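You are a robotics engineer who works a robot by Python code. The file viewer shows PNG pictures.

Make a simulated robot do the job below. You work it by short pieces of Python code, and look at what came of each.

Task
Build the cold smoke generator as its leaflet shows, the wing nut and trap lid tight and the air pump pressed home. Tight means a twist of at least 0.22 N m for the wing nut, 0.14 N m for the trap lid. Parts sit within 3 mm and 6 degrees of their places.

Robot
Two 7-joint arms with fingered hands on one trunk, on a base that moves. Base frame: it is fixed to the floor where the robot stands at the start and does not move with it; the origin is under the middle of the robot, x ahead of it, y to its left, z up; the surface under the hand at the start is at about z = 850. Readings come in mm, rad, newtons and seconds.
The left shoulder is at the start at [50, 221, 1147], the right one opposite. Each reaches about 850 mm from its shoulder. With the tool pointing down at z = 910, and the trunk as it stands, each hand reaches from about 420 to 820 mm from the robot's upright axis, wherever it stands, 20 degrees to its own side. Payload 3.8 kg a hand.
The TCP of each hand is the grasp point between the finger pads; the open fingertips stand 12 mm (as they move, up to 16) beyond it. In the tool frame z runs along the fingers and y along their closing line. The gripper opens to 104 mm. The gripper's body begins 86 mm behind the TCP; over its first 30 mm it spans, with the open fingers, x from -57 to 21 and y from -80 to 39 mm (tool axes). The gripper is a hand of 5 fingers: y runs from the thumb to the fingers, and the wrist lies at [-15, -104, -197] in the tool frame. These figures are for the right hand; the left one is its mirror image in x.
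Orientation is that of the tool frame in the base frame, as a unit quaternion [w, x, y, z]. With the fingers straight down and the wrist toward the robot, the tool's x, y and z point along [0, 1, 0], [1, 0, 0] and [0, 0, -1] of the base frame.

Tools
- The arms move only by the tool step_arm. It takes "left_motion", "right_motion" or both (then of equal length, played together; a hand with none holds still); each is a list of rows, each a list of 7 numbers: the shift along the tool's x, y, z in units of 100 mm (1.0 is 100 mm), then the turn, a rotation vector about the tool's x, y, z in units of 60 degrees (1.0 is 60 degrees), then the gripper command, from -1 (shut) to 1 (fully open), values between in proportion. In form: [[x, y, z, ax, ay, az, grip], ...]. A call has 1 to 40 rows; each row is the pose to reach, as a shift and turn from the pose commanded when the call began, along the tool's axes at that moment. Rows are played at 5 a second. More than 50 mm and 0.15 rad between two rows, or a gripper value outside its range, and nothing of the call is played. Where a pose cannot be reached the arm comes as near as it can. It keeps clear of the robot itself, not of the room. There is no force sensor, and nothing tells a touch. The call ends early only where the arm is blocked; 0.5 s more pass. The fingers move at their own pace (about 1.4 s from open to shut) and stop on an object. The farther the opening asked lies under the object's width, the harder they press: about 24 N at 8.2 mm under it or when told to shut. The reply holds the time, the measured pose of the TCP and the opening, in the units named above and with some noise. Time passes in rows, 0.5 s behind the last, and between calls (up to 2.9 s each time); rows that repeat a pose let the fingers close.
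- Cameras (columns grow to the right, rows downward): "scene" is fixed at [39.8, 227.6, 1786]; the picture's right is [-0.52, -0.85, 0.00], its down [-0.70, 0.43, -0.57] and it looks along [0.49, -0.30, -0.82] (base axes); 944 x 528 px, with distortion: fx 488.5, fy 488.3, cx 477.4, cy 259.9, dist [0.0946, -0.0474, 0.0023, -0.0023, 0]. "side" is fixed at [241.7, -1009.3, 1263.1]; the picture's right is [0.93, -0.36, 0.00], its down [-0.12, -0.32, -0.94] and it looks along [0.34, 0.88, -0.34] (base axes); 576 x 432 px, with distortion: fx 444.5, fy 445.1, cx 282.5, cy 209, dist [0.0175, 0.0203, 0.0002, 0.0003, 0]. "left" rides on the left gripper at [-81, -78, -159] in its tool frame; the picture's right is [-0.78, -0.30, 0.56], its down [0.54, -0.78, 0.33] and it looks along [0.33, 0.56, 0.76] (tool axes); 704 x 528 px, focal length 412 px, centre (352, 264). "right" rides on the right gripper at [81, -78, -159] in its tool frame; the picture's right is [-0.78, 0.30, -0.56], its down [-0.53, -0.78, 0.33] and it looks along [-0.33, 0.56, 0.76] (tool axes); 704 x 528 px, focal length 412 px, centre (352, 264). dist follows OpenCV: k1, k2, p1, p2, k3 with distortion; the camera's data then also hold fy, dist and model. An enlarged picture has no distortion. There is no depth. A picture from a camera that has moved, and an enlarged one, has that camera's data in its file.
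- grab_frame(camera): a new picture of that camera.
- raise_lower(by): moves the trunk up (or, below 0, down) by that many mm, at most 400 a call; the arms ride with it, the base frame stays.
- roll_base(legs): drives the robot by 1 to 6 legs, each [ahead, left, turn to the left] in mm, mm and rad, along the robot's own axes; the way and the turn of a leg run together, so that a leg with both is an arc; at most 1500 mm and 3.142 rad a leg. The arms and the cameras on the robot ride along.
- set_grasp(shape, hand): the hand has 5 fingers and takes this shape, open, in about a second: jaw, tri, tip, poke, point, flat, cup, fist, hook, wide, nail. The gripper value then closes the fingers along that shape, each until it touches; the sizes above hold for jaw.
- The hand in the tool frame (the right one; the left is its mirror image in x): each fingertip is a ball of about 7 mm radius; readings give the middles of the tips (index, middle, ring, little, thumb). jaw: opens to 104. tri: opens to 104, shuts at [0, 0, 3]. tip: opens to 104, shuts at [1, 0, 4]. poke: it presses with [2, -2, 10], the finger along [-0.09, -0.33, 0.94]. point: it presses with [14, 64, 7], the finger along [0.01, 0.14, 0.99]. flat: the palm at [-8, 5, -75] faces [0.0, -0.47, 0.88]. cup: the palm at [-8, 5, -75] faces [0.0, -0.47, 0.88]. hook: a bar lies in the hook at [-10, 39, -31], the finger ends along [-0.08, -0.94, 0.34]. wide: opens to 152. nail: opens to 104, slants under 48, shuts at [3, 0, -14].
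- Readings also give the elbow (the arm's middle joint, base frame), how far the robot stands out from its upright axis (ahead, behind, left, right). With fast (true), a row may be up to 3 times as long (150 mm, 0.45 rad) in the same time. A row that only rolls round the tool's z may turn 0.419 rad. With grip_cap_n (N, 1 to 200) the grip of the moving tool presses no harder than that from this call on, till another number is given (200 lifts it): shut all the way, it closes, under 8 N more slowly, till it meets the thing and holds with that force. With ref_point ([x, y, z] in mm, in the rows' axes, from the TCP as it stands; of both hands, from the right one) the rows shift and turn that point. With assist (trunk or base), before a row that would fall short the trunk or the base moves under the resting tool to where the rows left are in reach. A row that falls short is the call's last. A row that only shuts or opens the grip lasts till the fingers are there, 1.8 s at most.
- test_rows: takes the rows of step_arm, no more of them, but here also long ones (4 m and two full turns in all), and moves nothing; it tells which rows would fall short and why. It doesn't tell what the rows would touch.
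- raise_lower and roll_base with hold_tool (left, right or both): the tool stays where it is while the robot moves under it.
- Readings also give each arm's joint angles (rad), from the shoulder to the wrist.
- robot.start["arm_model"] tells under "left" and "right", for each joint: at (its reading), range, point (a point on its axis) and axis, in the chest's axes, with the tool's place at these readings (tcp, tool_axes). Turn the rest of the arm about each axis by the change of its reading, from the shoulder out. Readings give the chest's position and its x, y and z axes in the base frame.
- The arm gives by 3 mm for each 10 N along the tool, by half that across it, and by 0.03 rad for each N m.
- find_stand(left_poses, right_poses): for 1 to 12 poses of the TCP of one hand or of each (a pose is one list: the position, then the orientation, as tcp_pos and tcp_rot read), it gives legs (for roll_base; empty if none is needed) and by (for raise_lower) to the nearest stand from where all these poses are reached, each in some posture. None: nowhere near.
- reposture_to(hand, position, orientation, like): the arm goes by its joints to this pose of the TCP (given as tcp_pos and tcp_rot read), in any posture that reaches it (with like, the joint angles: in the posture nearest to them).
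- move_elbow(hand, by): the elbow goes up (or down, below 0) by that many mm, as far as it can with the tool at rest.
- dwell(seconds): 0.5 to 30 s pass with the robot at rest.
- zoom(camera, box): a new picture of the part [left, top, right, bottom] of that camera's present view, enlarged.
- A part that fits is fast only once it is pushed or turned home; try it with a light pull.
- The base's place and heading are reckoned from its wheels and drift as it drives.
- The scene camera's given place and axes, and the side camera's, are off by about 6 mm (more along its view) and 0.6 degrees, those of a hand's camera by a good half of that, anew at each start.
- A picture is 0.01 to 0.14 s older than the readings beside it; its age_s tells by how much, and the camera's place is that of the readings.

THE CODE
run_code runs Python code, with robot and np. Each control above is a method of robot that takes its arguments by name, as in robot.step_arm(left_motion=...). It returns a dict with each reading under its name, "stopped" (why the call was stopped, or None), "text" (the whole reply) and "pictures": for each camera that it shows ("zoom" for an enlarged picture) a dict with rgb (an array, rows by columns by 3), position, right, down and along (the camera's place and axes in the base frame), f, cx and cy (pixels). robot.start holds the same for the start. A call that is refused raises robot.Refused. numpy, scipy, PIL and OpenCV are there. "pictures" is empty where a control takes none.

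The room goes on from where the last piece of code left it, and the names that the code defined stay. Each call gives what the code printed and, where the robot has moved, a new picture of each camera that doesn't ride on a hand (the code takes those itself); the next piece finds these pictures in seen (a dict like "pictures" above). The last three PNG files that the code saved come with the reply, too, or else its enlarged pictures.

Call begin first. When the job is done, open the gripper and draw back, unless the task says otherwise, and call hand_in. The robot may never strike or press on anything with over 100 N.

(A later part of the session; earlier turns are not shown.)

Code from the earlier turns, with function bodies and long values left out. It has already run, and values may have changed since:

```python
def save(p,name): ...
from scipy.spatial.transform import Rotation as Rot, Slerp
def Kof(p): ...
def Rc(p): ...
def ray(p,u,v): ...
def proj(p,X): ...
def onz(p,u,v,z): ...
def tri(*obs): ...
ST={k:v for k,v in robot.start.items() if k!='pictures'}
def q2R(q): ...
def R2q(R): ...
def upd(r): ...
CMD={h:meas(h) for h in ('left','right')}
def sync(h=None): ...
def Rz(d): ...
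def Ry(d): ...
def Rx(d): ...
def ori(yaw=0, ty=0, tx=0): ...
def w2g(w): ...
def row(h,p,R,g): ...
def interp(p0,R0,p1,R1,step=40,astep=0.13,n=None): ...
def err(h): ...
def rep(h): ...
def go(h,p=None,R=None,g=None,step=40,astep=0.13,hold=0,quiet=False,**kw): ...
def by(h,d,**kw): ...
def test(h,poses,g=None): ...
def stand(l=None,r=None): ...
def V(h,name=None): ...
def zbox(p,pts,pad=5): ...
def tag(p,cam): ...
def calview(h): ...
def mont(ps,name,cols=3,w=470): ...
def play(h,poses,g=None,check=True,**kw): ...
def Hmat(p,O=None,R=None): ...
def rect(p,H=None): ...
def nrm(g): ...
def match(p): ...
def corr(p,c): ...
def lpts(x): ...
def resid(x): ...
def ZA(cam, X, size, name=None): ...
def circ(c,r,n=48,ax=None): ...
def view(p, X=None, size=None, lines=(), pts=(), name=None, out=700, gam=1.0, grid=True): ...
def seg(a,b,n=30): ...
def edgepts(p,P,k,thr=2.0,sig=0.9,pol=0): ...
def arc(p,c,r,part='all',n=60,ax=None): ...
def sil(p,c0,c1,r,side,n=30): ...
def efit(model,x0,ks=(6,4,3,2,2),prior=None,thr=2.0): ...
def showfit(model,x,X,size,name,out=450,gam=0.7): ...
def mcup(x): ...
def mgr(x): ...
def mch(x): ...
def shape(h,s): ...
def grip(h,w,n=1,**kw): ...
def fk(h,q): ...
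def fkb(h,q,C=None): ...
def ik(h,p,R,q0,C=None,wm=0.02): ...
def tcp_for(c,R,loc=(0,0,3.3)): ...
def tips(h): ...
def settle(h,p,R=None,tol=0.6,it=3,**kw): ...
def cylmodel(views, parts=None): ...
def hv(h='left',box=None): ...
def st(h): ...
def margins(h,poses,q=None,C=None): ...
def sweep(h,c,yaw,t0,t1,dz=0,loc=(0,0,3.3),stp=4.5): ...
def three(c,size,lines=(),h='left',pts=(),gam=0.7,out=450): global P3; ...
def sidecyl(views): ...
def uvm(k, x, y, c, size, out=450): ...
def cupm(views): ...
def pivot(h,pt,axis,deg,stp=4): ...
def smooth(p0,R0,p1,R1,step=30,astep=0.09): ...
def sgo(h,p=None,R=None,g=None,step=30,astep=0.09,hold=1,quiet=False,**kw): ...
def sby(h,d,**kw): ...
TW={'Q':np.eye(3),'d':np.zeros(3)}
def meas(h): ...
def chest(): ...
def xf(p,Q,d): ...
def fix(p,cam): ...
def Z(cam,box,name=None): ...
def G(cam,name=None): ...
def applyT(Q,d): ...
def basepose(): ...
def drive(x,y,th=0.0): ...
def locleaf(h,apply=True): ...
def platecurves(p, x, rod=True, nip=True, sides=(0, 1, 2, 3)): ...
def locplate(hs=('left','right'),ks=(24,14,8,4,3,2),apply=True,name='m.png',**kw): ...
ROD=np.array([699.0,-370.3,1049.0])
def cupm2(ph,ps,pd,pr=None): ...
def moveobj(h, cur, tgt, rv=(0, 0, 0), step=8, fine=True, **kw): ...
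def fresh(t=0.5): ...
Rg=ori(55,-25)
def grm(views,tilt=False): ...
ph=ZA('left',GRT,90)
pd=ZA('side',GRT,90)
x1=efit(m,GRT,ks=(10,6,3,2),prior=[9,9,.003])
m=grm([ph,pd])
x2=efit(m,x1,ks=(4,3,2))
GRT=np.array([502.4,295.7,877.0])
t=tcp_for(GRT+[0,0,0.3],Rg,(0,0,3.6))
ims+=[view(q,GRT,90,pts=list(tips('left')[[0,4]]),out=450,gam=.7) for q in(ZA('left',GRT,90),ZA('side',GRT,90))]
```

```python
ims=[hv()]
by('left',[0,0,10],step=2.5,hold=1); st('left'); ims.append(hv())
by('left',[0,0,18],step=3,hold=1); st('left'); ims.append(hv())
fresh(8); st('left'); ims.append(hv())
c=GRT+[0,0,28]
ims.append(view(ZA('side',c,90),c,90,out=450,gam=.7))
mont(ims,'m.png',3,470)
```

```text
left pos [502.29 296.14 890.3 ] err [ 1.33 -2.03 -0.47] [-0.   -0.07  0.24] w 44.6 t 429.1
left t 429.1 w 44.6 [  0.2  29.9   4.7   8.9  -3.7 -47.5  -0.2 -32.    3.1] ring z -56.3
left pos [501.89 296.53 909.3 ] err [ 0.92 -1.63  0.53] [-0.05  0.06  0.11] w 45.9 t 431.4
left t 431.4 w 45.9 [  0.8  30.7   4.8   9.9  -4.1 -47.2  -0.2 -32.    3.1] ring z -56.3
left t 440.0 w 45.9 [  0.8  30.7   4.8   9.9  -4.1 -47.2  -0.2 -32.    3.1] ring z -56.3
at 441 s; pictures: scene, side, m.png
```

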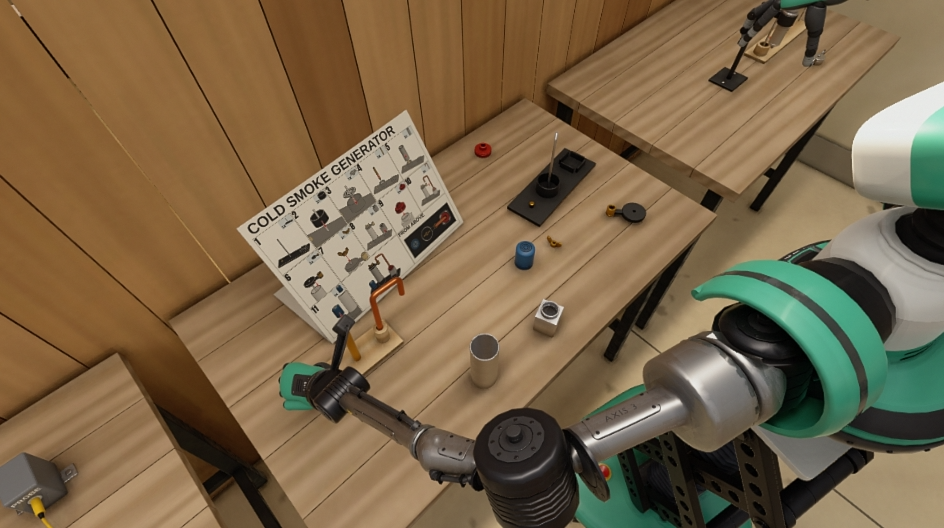

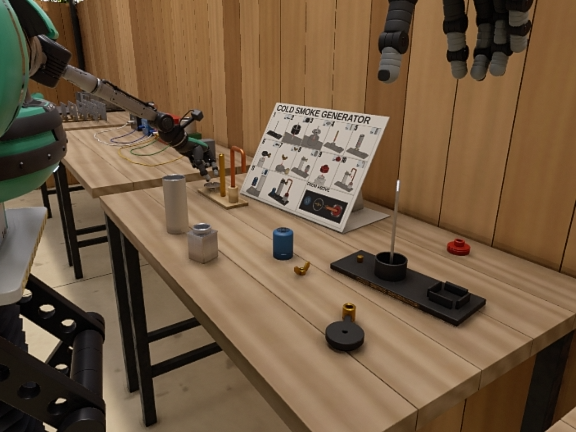

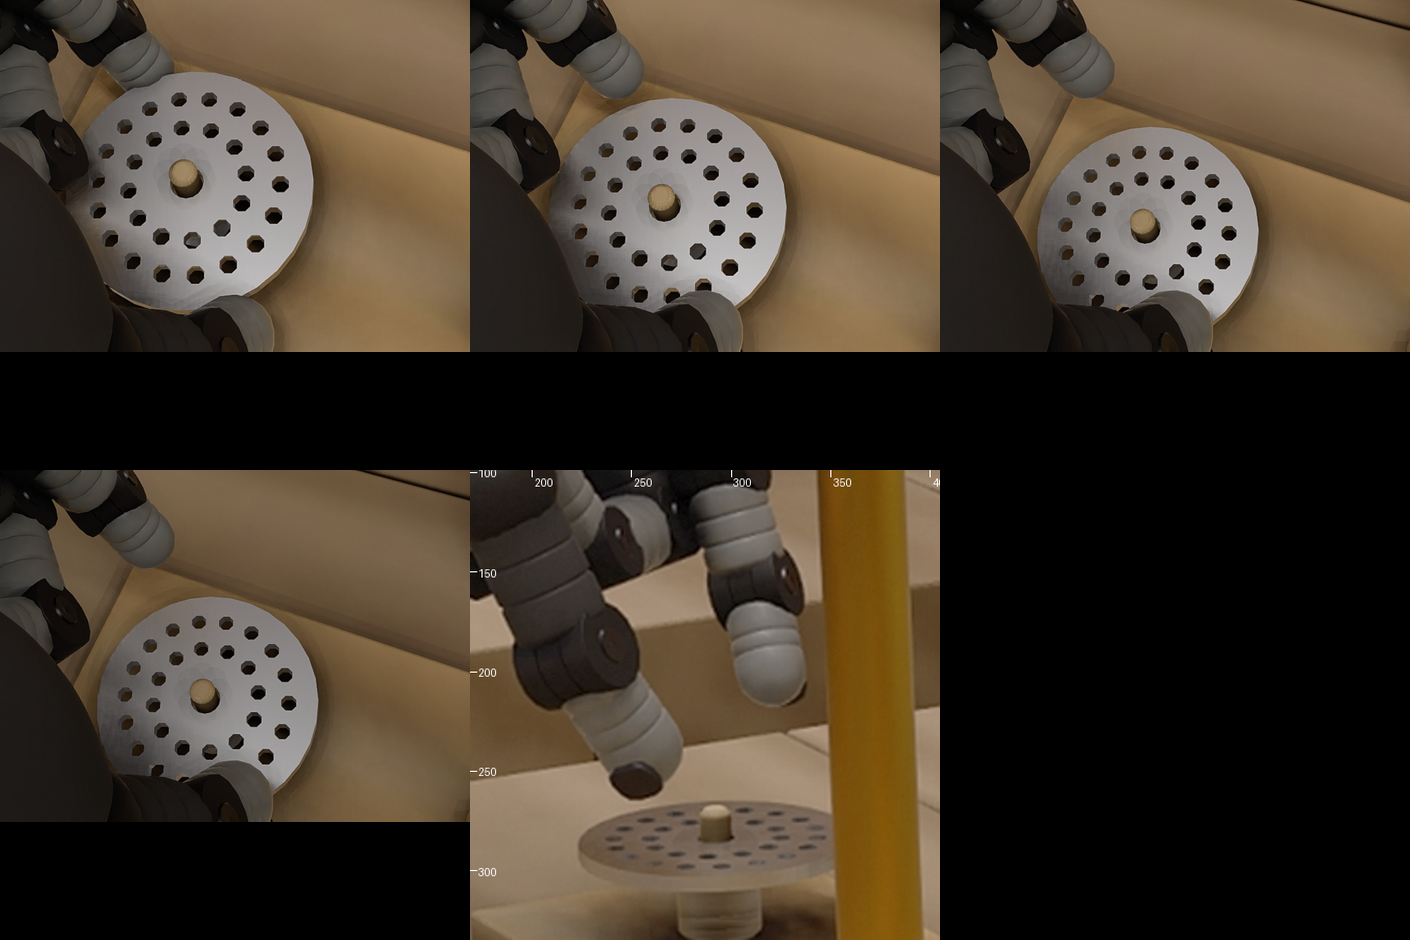

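```python
grip('left',74)
p0=CMD['left'][0].copy()
for d in [(0,0,0),(0,0,0),(0,0,0),(0,0,-5),(0,0,-10),(0,0,-10),(0,0,-7),(0,0,-4),(0,0,0),(1,0,0),(2,0,0),(3,0,0),(2,0,0),(1,0,0),(0,0,0),(0,1,0),(0,2,0),(0,0,0)]:
    play('left',[(p0+np.array(d),Rg)]*2,check=False); print(d,err('left')[0],err('left')[1],np.array(ST['left_elbow']),np.array(ST['chest position']))
```

```text
left w 74.3 [[-0.2, 43.9, 3.7], [9.9, -4.1, -47.2], [25.2, -7.7, -56.3], [36.1, -8.0, -62.2], [-0.1, -44.9, 3.3]]
(0, 0, 0) [ 1.12 -1.73  0.43] [-0.07 -0.08 -0.03] [ 114.   124.5 1243.5] [  43.3 -387.2 1264.5]
(0, 0, 0) [ 1.12 -1.73  0.43] [-0.07 -0.08 -0.03] [ 114.   124.5 1243.5] [  43.3 -387.2 1264.5]
(0, 0, 0) [ 1.12 -1.73  0.43] [-0.07 -0.08 -0.03] [ 114.   124.5 1243.5] [  43.3 -387.2 1264.5]
(0, 0, -5) [-0.48 -1.14  0.73] [0.03 0.04 0.24] [ 115.1  123.2 1241.3] [  43.4 -387.2 1264.5]
(0, 0, -10) [-0.08 -1.53  0.83] [-0.   -0.07  0.24] [ 119.4  125.3 1239.7] [  43.4 -387.2 1264.4]
(0, 0, -10) [ 0.12 -1.53  1.03] [-0.   -0.07  0.24] [ 119.4  125.3 1239.7] [  43.3 -387.2 1264.5]
(0, 0, -7) [ 0.52 -0.43  0.73] [ 0.02 -0.08  0.14] [ 118.   123.6 1238.2] [  43.2 -387.3 1264.5]
(0, 0, -4) [-0.28 -0.53  1.03] [ 0.02 -0.08  0.14] [ 115.2  124.6 1242.5] [  43.2 -387.2 1264.5]
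(0, 0, 0) [ 0.22 -0.93  0.73] [ 0.02 -0.08  0.14] [ 116.4  125.9 1243.4] [  43.1 -387.3 1264.5]
(1, 0, 0) [0.11 0.07 0.63] [0.03 0.04 0.24] [ 116.8  125.3 1240. ] [  43.2 -387.2 1264.5]
(2, 0, 0) [-0.88 -1.83  0.53] [-0.07 -0.08 -0.03] [ 115.6  126.8 1242.4] [  43.3 -387.2 1264.5]
(3, 0, 0) [ 1.13 -2.21 -0.07] [-0.05  0.06  0.11] [ 117.4  126.6 1239.8] [  43.3 -387.2 1264.5]
(2, 0, 0) [ 0.31  0.18 -1.07] [-0.   -0.07  0.24] [ 117.2  123.6 1242.4] [  43.2 -387.2 1264.5]
(1, 0, 0) [-0.88 -0.83 -0.37] [-0.08 -0.04  0.11] [ 115.2  123.9 1242.8] [  43.3 -387.2 1264.5]
(0, 0, 0) [ 1.02 -1.63  0.33] [-0.03  0.03 -0.03] [ 113.7  125.4 1240.4] [  43.3 -387.2 1264.5]
(0, 1, 0) [-0.58 -1.64  0.13] [-0.11 -0.04  0.22] [ 117.7  123.4 1242.7] [  43.3 -387.2 1264.5]
(0, 2, 0) [ 0.91 -1.93 -0.27] [ 0.07 -0.   -0.01] [ 117.7  123.4 1242.7] [  43.3 -387.2 1264.5]
(0, 0, 0) [-0.08 -0.23  1.23] [-0.11 -0.04  0.22] [ 113.3  126.4 1242.3] [  43.2 -387.2 1264.5]
at 458 s; pictures: scene, side
```

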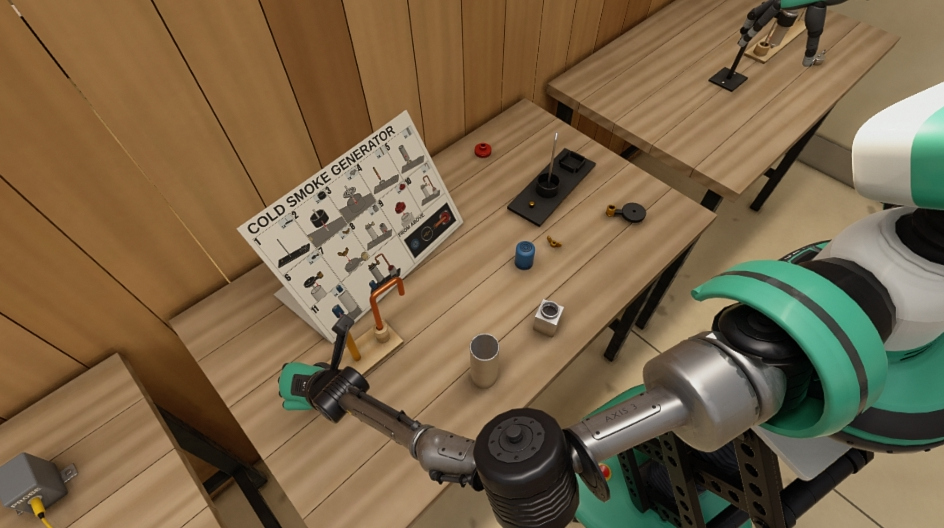

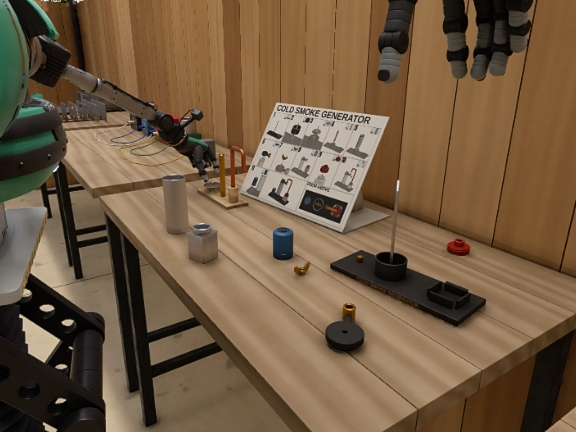

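```python
def dither(h,n=6,apply=True):
    # average the noisy readings over tiny moves; fold the mean offset into CMD
    p0,R0=CMD[h]; p0=p0.copy(); E=[];ER=[]
    for i in range(n):
        d=np.array([0,0,0.0]) if i==n-1 else np.array([0,0,1.0+0.7*(i%3)+0.1*i])
        play(h,[(p0+d,R0)],check=False); e=err(h); E.append(e[0]);ER.append(e[1])
    e=np.mean(E,0); er=np.mean(ER,0); print('mean offset',e,er,'sd',np.std(E,0))
    if apply: CMD[h]=(p0+e,Rot.from_rotvec(np.radians(er)).as_matrix()@R0)
dither('left',8)
ph=ZA('left',GRT,90); x1=efit(grm([ph]),GRT,ks=(10,6,3,2),prior=[9,9,.003])
t=tcp_for(GRT+[0,0,-0.6],Rg,(0,0,3.6)); go('left',t,Rg,step=6,hold=1)
ims=[];im2=[]
for w in (54,50,46,42.5):
    grip('left',w,n=3); ims.append(hv()); im2.append(view(ZA('side',GRT,90),GRT,70,out=450,gam=.7,grid=False))
mont(ims+im2,'m.png',4,400)
```

```text
mean offset [ 0.84 -1.47 -0.35] [-0.02 -0.06  0.12] sd [0.15 0.34 0.98]
fit [501.67 294.72 877.  ] med res 0.38 n 72
left pos [500.68 296.93 879.7 ] err [-0.47  0.35  0.04] [-0.08 -0.04  0.11] w 74.2 t 468.9
left w 53.5 [[-0.6, 33.9, 4.3], [9.9, -4.1, -47.2], [25.2, -7.7, -56.3], [36.1, -8.0, -62.2], [0.7, -34.1, 2.8]]
left w 50.8 [[0.0, 32.3, 3.9], [9.9, -4.1, -47.2], [25.8, -6.7, -54.8], [36.4, -8.1, -61.2], [0.2, -33.0, 2.9]]
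left w 46.9 [[0.2, 30.8, 3.9], [8.8, -4.2, -54.5], [25.0, -7.5, -61.8], [35.9, -7.0, -68.5], [-0.4, -31.3, 3.3]]
left w 43.7 [[-0.2, 28.1, 4.1], [9.3, -2.7, -56.7], [24.7, -5.0, -63.8], [37.4, -5.9, -68.4], [-0.4, -31.3, 3.3]]
at 478 s; pictures: scene, side, m.png
```

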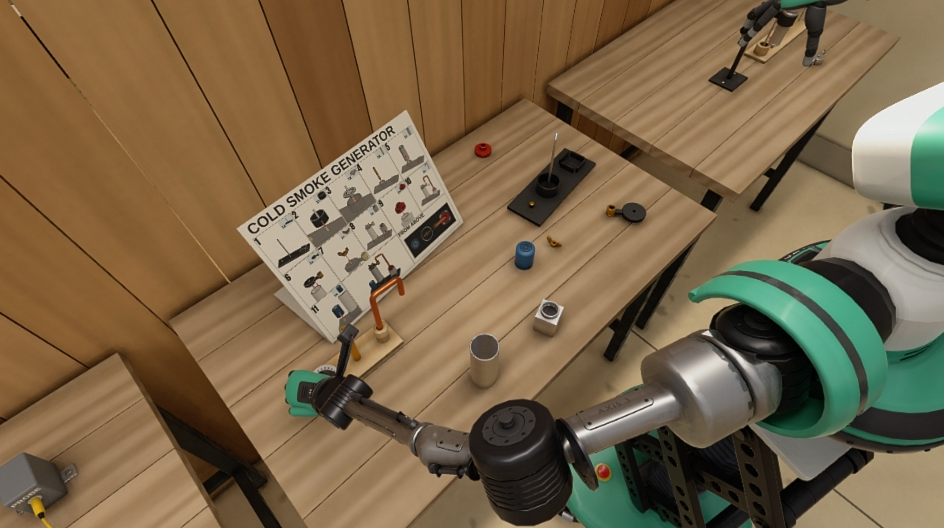

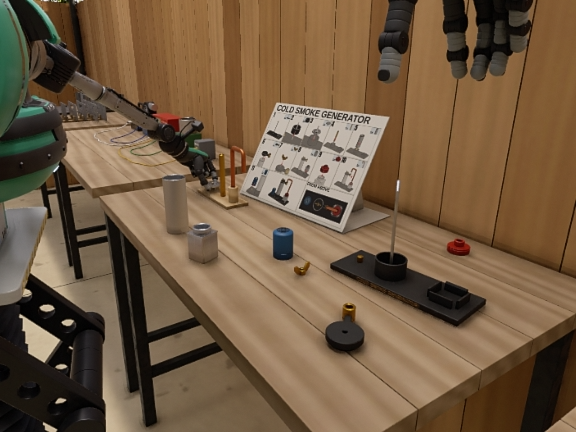

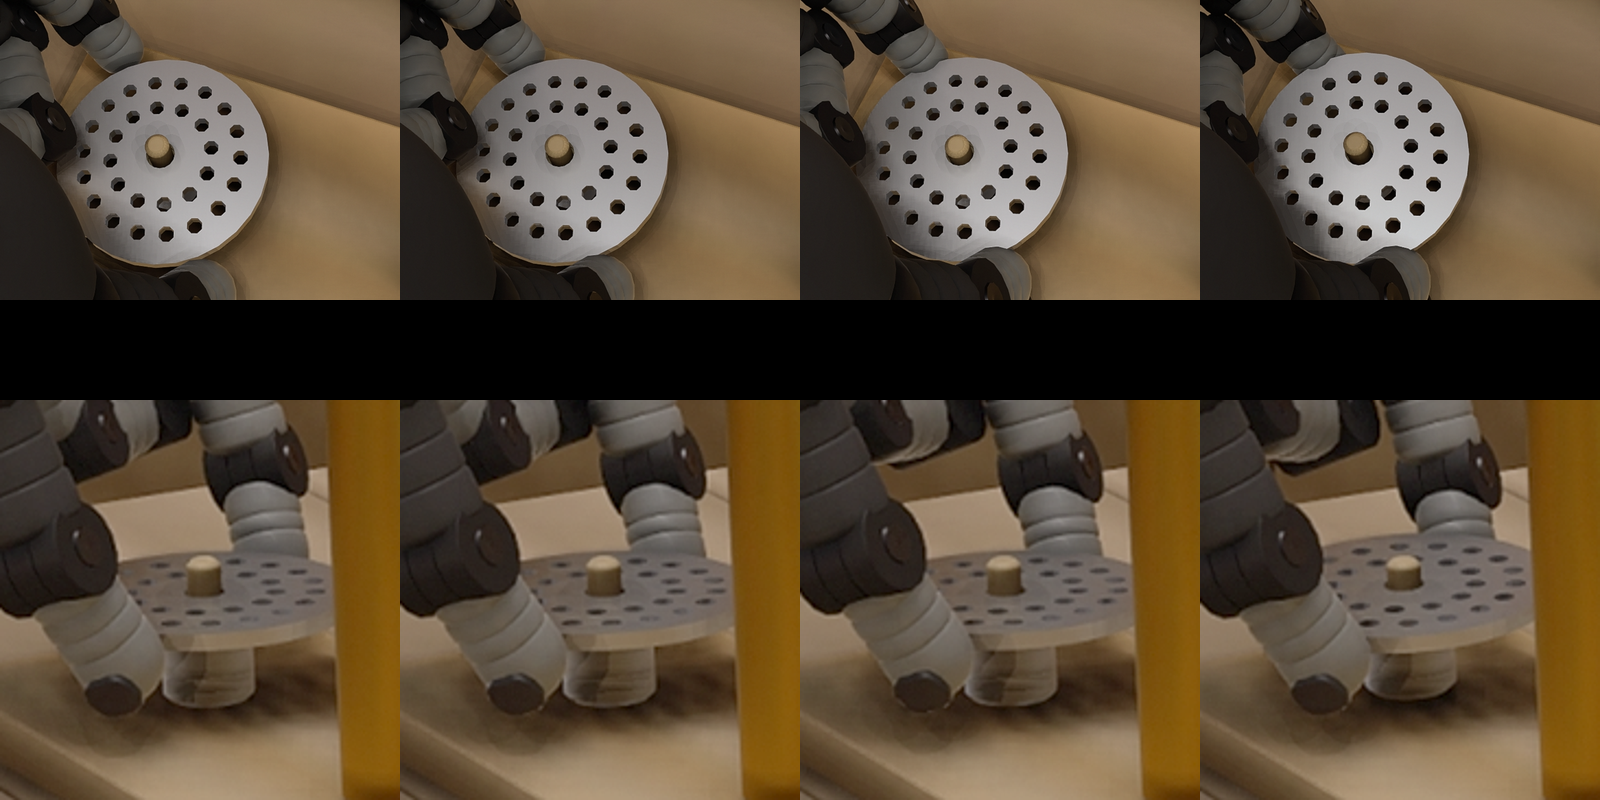

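```python
ims=[];im2=[]
for dz in (0,3,3,6):
    by('left',[0,0,dz],step=1.5,hold=1,quiet=True); st('left'); ims.append(hv()); im2.append(view(ZA('side',GRT,90),GRT,70,out=450,gam=.7,grid=False))
mont(ims+im2,'m.png',4,400)
```

```text
left t 481.1 w 44.3 [ -0.2  28.1   4.1   8.4  -2.9 -57.2  -0.4 -31.3   3.3] ring z -65.0
left t 483.5 w 44.0 [ -0.2  28.1   4.1  10.3  -3.  -55.6  -0.1 -31.8   3.1] ring z -61.5
left t 485.9 w 42.9 [ -0.2  28.1   4.1   9.2  -2.6 -55.7   0.  -30.7   3. ] ring z -63.8
left t 488.7 w 41.8 [ -0.2  28.1   4.1   9.2  -2.6 -55.7   0.  -30.7   3. ] ring z -63.8
at 490 s; pictures: scene, side, m.png
```

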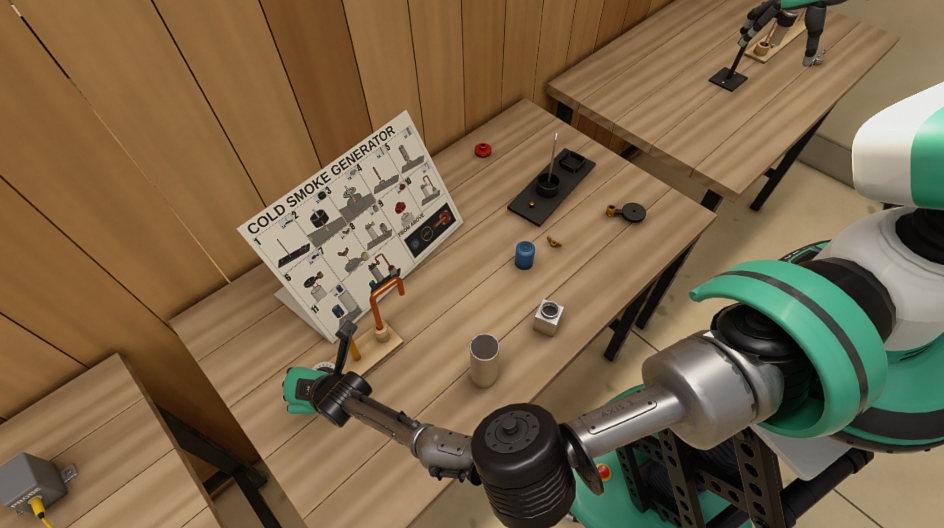

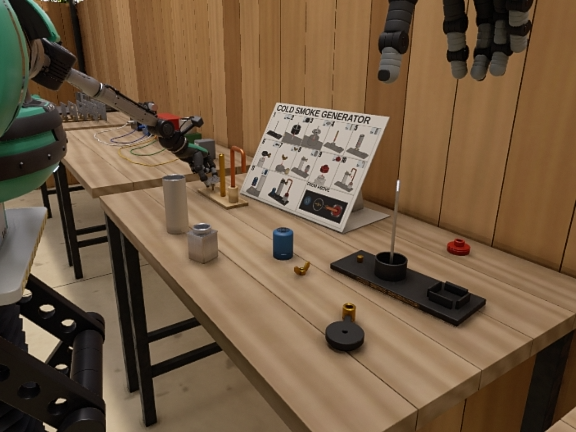

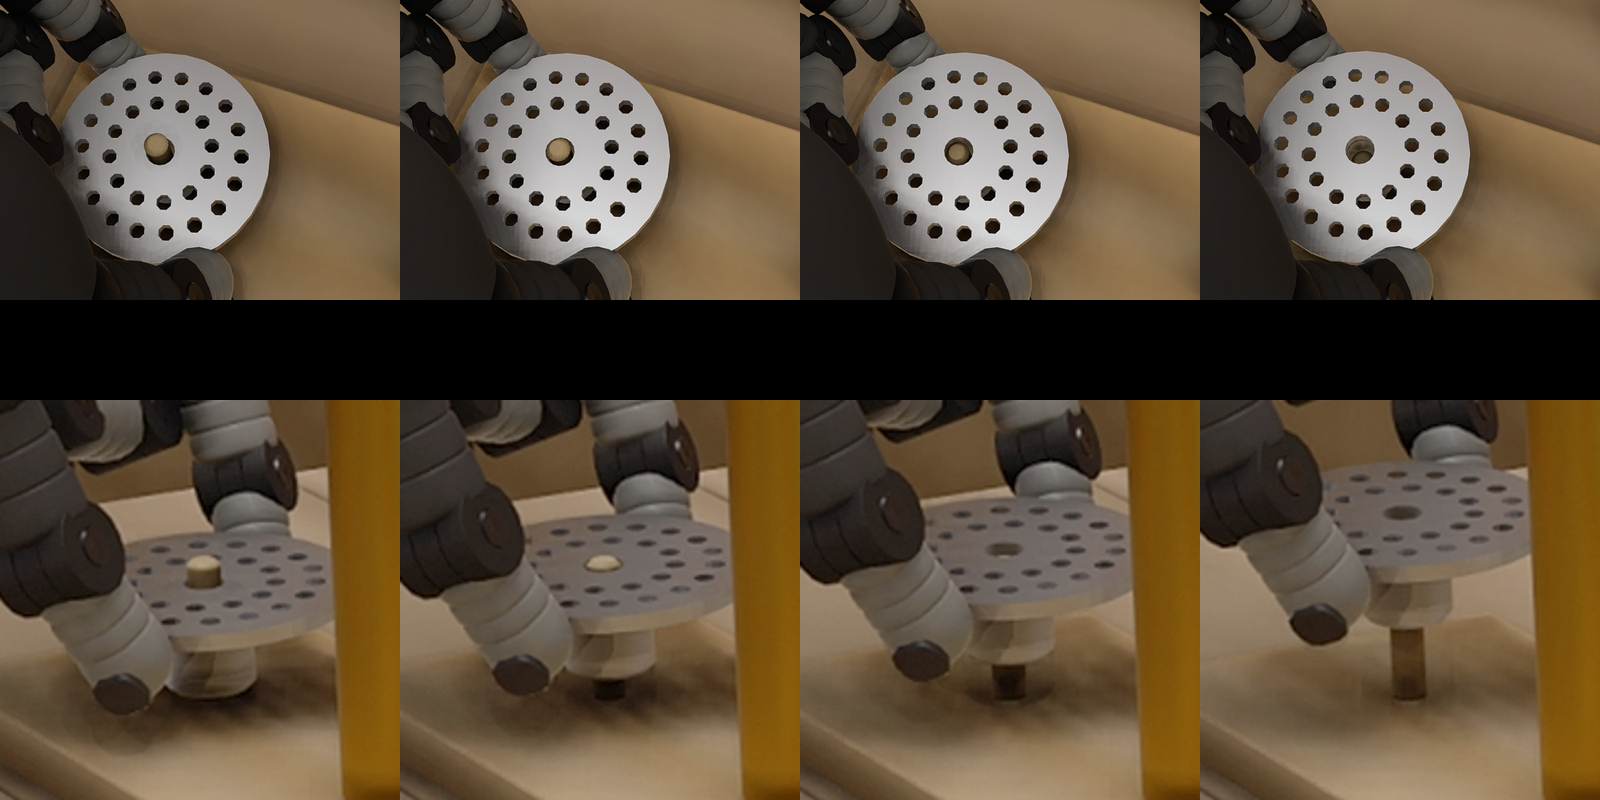

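```python
fresh(); c=GRT+[0,0,13]
ph=ZA('left',c,90); pd=ZA('side',c,90)
def grm2(ph,pd):
    def m(x):
        A=Rot.from_rotvec(np.radians([x[3],x[4],0])).as_matrix(); c=np.array(x[:3]); n=A[:,2]*1.5
        return [(ph,arc(ph,c+n,26,(45,170),ax=A,n=30)),(ph,arc(ph,c+n,3.9,'all',ax=A,n=20)),(ph,arc(ph,c+n,26,(200,260),ax=A,n=14)),(pd,arc(pd,c-n,26,(-20,55),ax=A,n=20)),(pd,arc(pd,c+n,26,(-20,55),ax=A,n=20)),(pd,arc(pd,c+n,26,(125,220),ax=A,n=20))]
    return m
m=grm2(ph,pd); xs=efit(m,[*c,3,-3],ks=(8,5,3,2)); ims=showfit(m,xs,c,80,None,out=500)
def sph(p,c,r,n=40):
    d=p['position']-c; D=np.linalg.norm(d); d/=D; a=np.cross(d,[0,0,1.]);a/=np.linalg.norm(a); A=np.c_[a,np.cross(d,a),d]
    return circ(c+d*r*r/D,r*np.sqrt(1-(r/D)**2),n,ax=A)
p,R=CMD['left']; T=p+np.array([[0,28.5,4.1],[0,-30.8,3.0]])@R.T; print(T)
ims+=[view(q,c,80,[sph(q,t,7.3) for t in T],out=500,gam=.7) for q in (ph,pd)]
mont(ims,'m.png',2,520)
```

```text
fit [503.19 296.38 889.21   0.61  -2.18] med res 0.31 n 67
[[518.92 318.92 887.95]
 [484.53 270.62 888.94]]
at 494 s; pictures: scene, side, m.png
```

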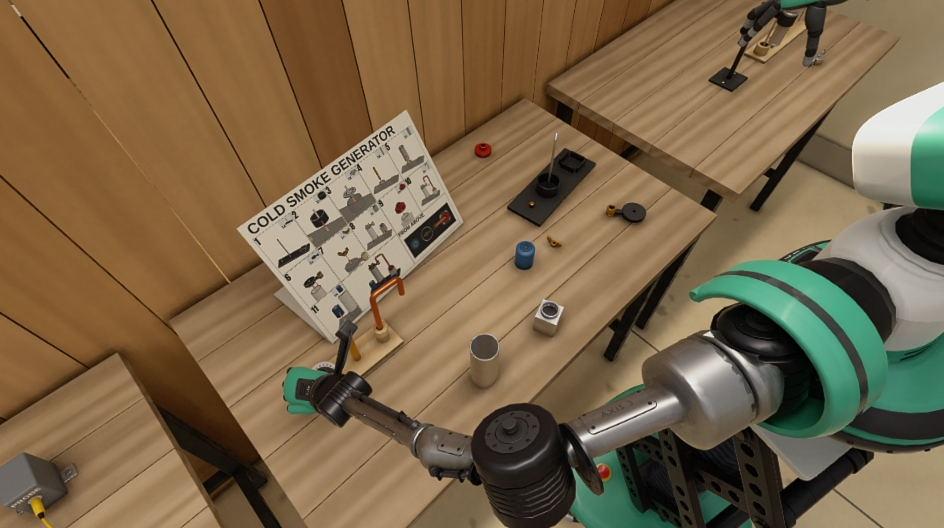

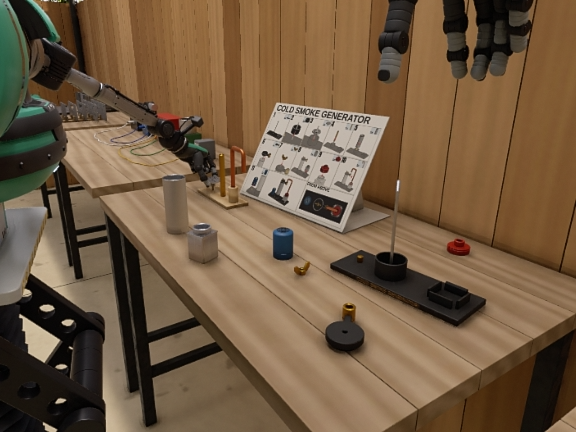

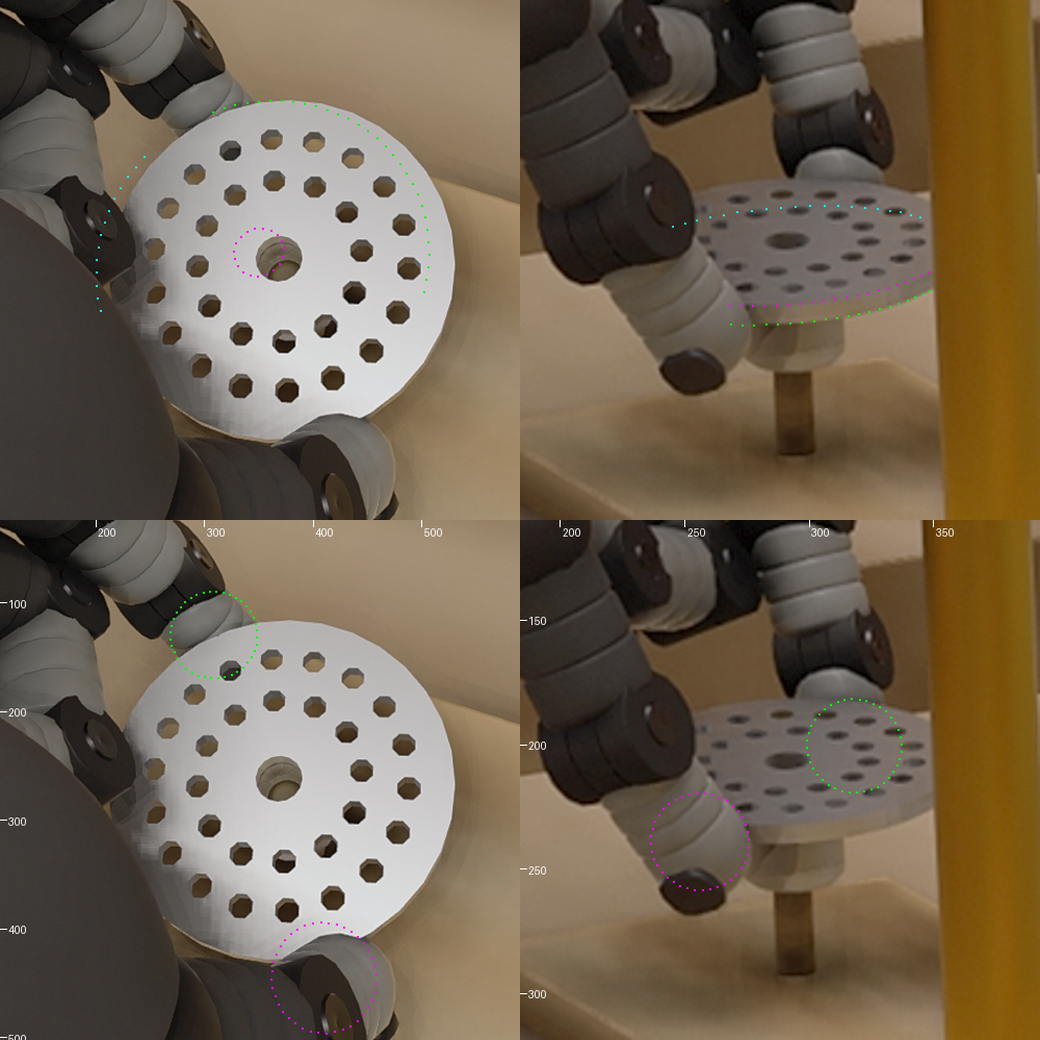

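```python
by('left',[0,0,-12],step=2.5,hold=1,quiet=True); grip('left',58,n=2)
def trial(dz,w,tx=-1.0,lift=8,wait=5,dxy=(0,0)):
    R=ori(55,-25); R=Rot.from_rotvec(np.radians(tx)*np.cross(R[:,1],[0,0,-1.])).as_matrix()@R
    t=tcp_for(GRT+[dxy[0],dxy[1],dz],R,(0,0,3.6)); go('left',t,R,step=3,hold=1,quiet=True)
    print('tips z',(t+np.array([[0,31,4.1],[0,-31,3.0]])@R.T)[:,2])
    a=[];b=[]
    def snap(): a.append(hv()); b.append(view(ZA('side',GRT,90),GRT+[0,0,5],70,out=450,gam=.7,grid=False))
    snap(); grip('left',w,n=3); snap()
    by('left',[0,0,lift],step=1.5,hold=1,quiet=True); snap(); fresh(wait); st('left'); snap()
    mont(a+b,'m.png',4,400)
trial(0.8,46)
```

```text
left w 59.0 [[0.0, 36.1, 4.3], [9.0, -3.8, -47.9], [24.2, -7.4, -56.2], [35.7, -7.8, -61.9], [-0.1, -36.7, 3.0]]
tips z [877.89 877.8 ]
left w 47.0 [[0.0, 30.0, 3.5], [8.8, -2.8, -54.0], [25.1, -6.2, -60.9], [36.8, -6.9, -67.5], [0.0, -33.9, 2.1]]
left t 512.5 w 46.0 [  0.   30.    3.5   8.7  -4.6 -48.4   0.  -33.9   2.1] ring z -55.8
at 513 s; pictures: scene, side, m.png
```

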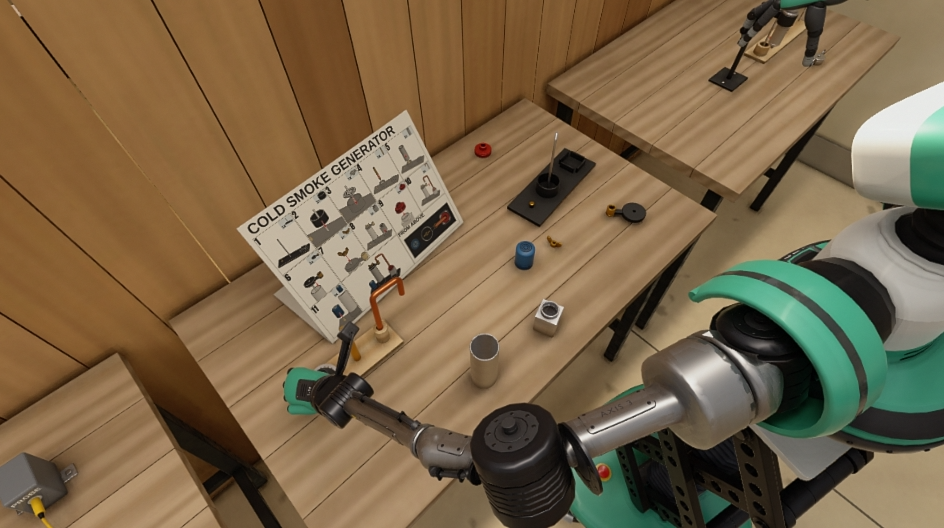

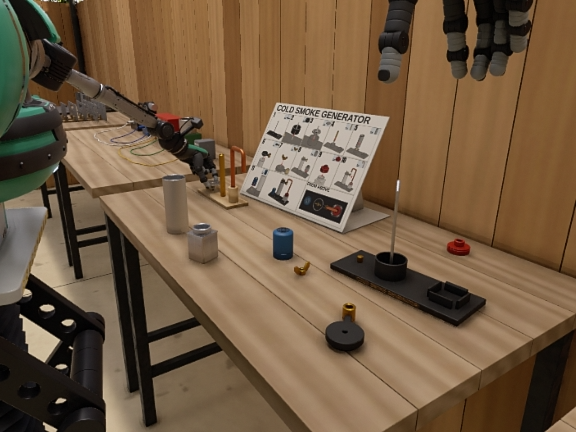

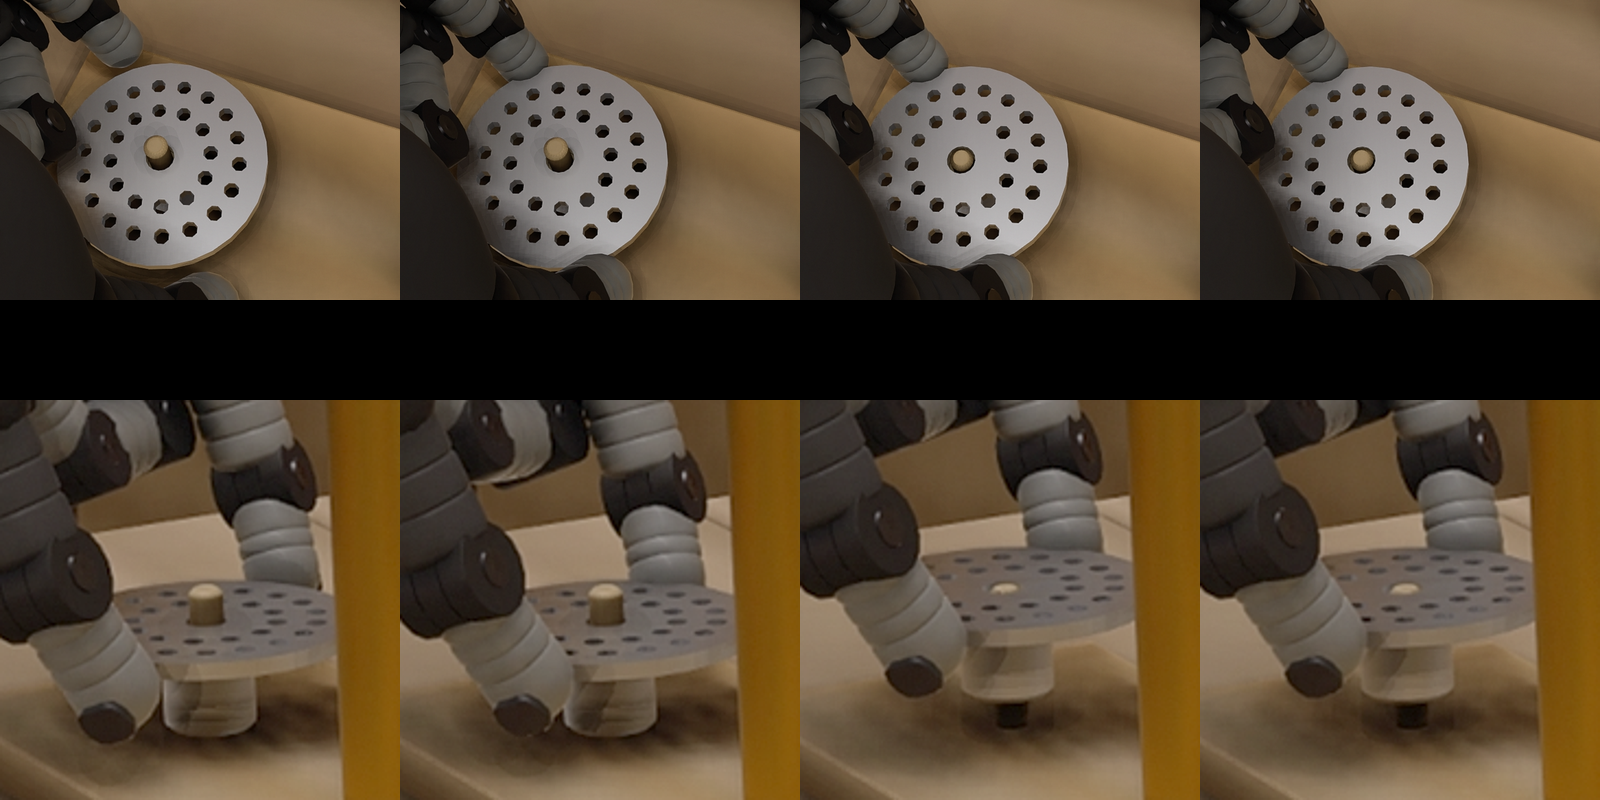

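```python
by('left',[0,0,-8],step=2.5,hold=1,quiet=True); grip('left',58,n=2)
trial(-0.1,45,lift=8,wait=10)
```

```text
left w 60.9 [[-1.2, 35.8, 4.2], [9.0, -3.9, -48.2], [24.9, -7.1, -53.9], [37.3, -8.3, -62.3], [0.1, -37.1, 2.9]]
tips z [876.99 876.9 ]
left w 45.7 [[0.4, 29.4, 4.3], [9.3, -3.4, -56.3], [25.1, -5.8, -62.9], [35.8, -7.0, -68.4], [0.3, -31.2, 2.5]]
left t 536.2 w 46.7 [  0.4  29.4   4.3   9.2  -3.1 -57.1  -0.3 -30.9   2.7] ring z -65.4
at 537 s; pictures: scene, side, m.png
```

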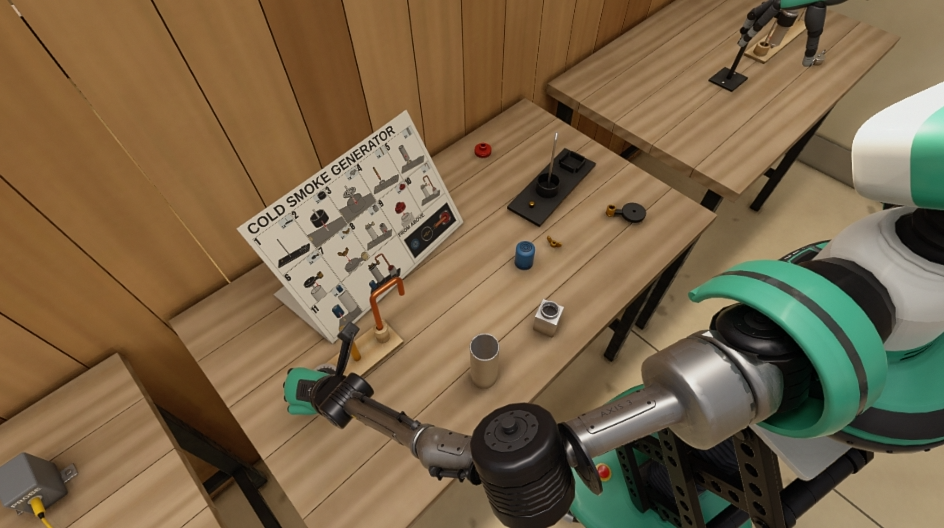

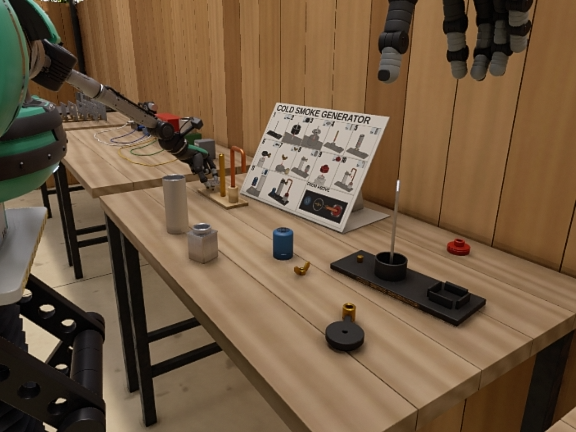

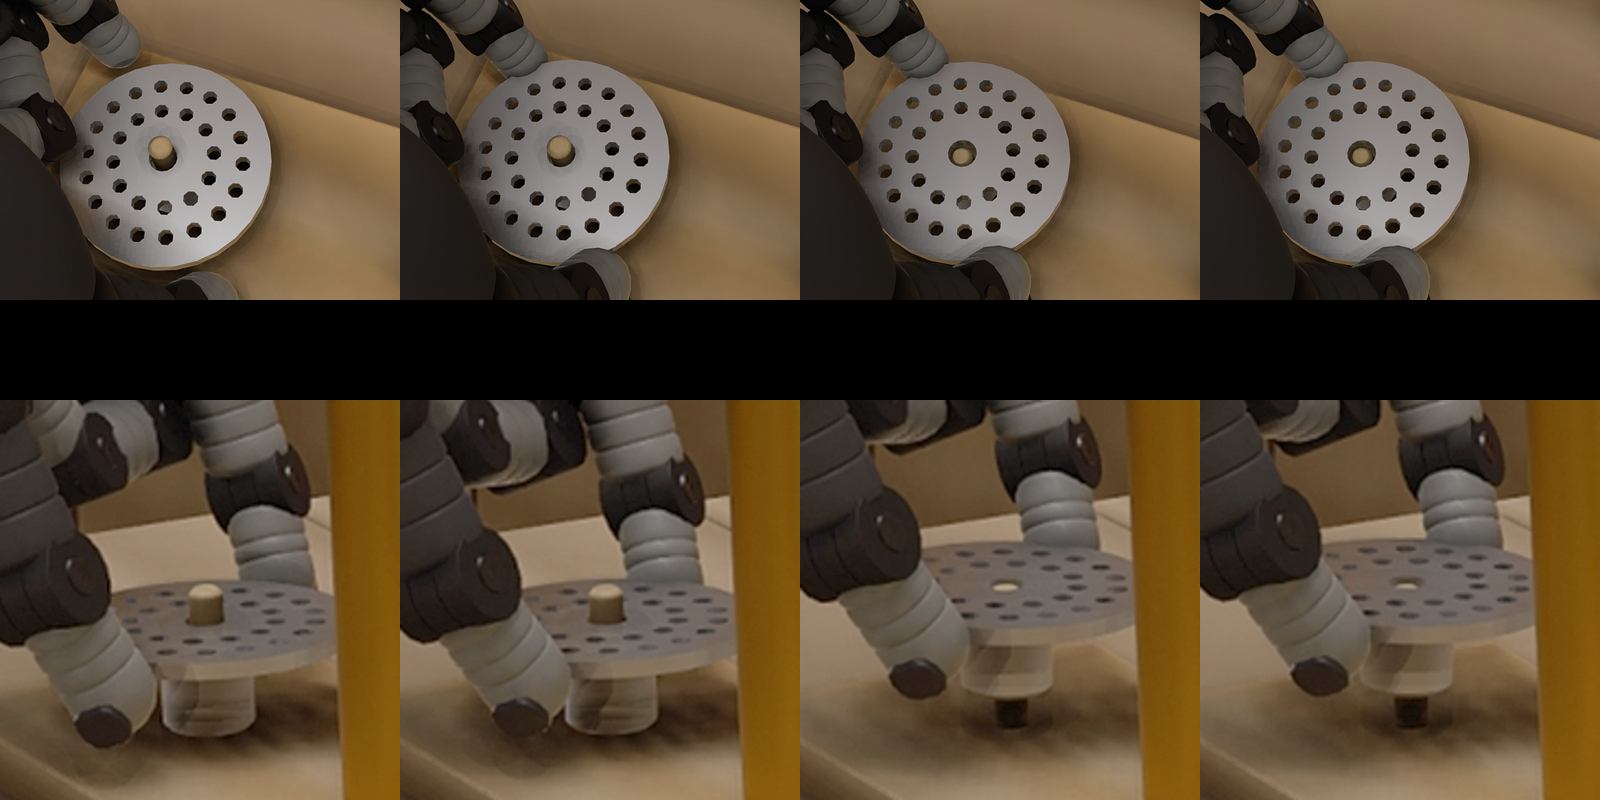

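```python
a=[];b=[]
def snap(c): a.append(hv()); b.append(view(ZA('side',c,90),c,70,out=450,gam=.7,grid=False))
by('left',[0,0,10],step=2,hold=1,quiet=True); st('left'); snap(GRT+[0,0,18])
by('left',[0,0,10],step=2,hold=1,quiet=True); st('left'); snap(GRT+[0,0,22])
fresh(8); st('left'); snap(GRT+[0,0,22])
fresh(8); st('left'); snap(GRT+[0,0,22])
mont(a+b,'m.png',4,400)
```

```text
left t 540.8 w 46.7 [  0.4  29.4   4.3   9.2  -3.1 -57.1  -0.3 -30.9   2.7] ring z -65.4
left t 543.3 w 46.7 [  0.4  29.4   4.3   9.2  -3.1 -57.1  -0.3 -30.9   2.7] ring z -65.4
left t 552.3 w 46.7 [  0.4  29.4   4.3   8.2  -3.1 -58.5  -0.3 -30.9   2.7] ring z -64.8
left t 561.3 w 46.7 [  0.4  29.4   4.3   8.2  -3.1 -58.5  -0.3 -30.9   2.7] ring z -64.8
at 562 s; pictures: scene, side, m.png
```

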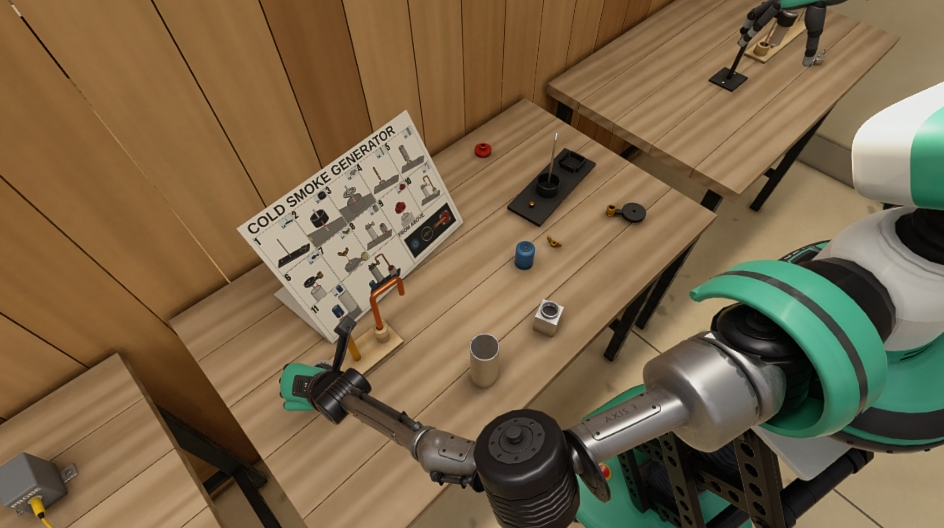

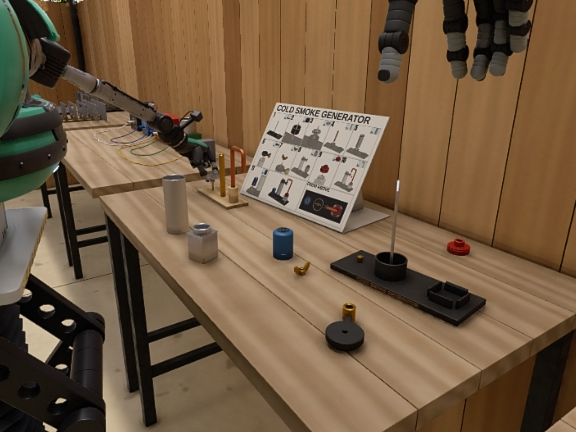

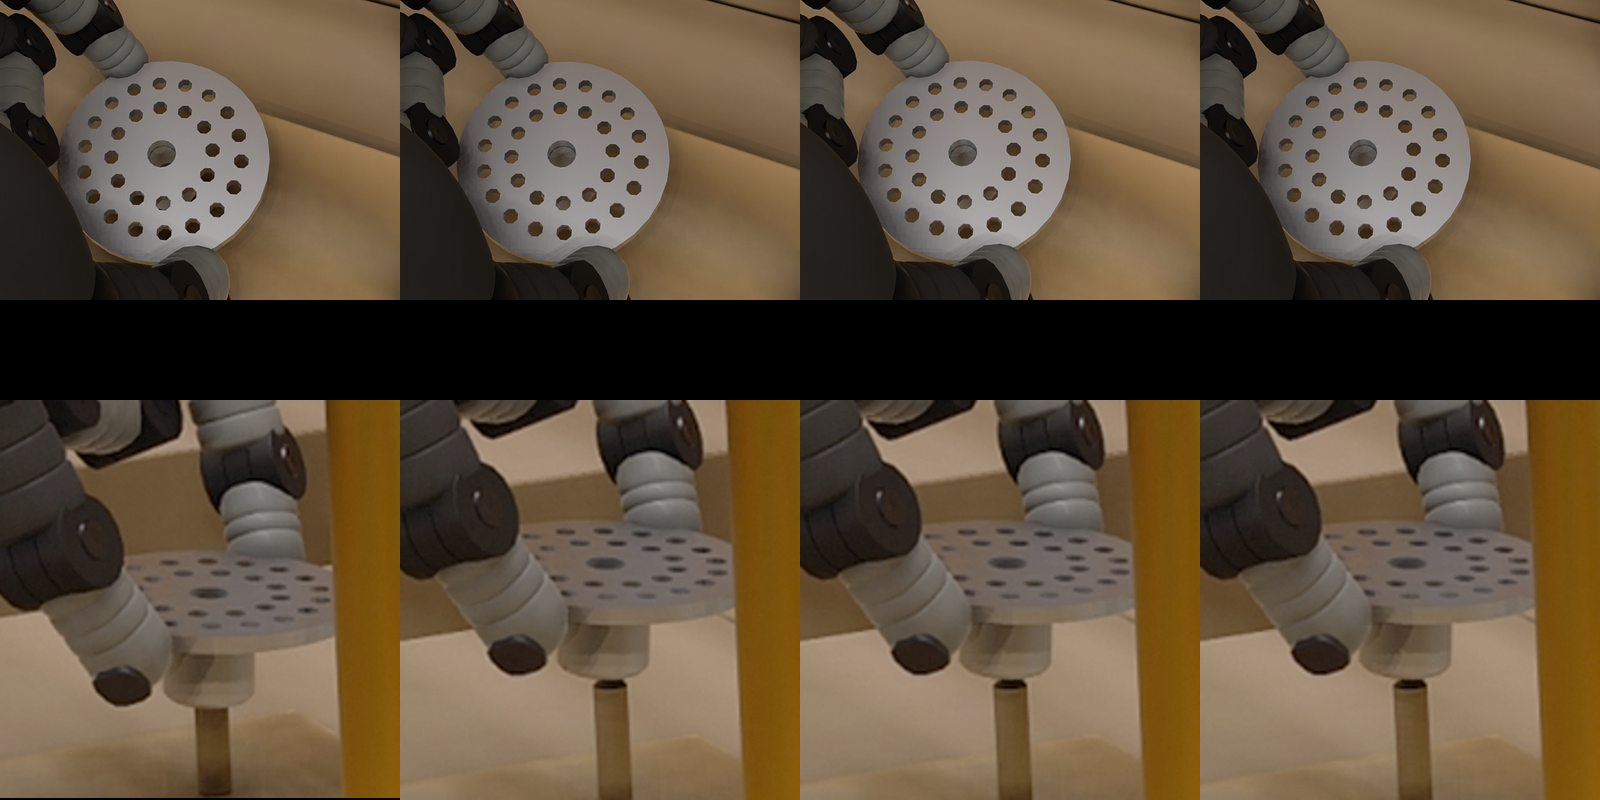

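```python
R55=CMD['left'][1].copy(); LG=(0,0,3.6)
sgo('left',tcp_for([495,300,1090],R55,LG),step=25,hold=0); st('left')
Rp=Rz(-25)@R55
if ST['left_gripper_width']>40:
    sgo('left',tcp_for([540,-120,1095],Rz(-12)@R55,LG),Rz(-12)@R55,step=35,hold=0); st('left'); print(ST['left_elbow'])
    sgo('left',tcp_for([ROD[0],ROD[1],1078],Rp,LG),Rp,step=30,hold=2); st('left'); print(ST['left_elbow'])
c=np.array([*ROD[:2],1078.])
ims=three(c-[0,0,10],90,[circ(c+[0,0,1.5],26),circ(c-[0,0,17],8.3),circ(ROD,3)]); pr=ZA('right',c,100)
mont(ims+[view(pr,c-[0,0,10],90,[circ(c+[0,0,1.5],26),circ(c-[0,0,17],8.3),circ(ROD,3)],out=450,gam=.7)],'m.png',2,550)
```

```text
left pos [ 492.86  300.99 1092.5 ] err [-0.86  0.16 -0.76] [-0.28  0.19  0.12] w 46.7 t 567.4
left t 567.4 w 46.7 [  0.4  29.4   4.3   8.2  -3.1 -58.5  -0.3 -30.9   2.7] ring z -64.8
left pos [ 537.76 -119.29 1098.9 ] err [-1.16 -0.37  0.64] [-0.11 -0.01 -0.12] w 46.7 t 572.2
left t 572.2 w 46.7 [  0.4  29.4   4.3   8.9  -2.9 -56.8  -0.3 -30.9   2.7] ring z -64.8
[165.6, 112.4, 1242.5]
left pos [ 694.51 -369.51 1081.7 ] err [-3.68 -0.5   0.44] [-0.21  0.07  0.09] w 46.7 t 576.3
left t 576.3 w 46.7 [  0.4  29.4   4.3   8.9  -2.9 -56.8  -0.3 -30.9   2.7] ring z -64.8
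[358.8, -78.8, 1211.6]
at 579 s; pictures: scene, side, m.png
```

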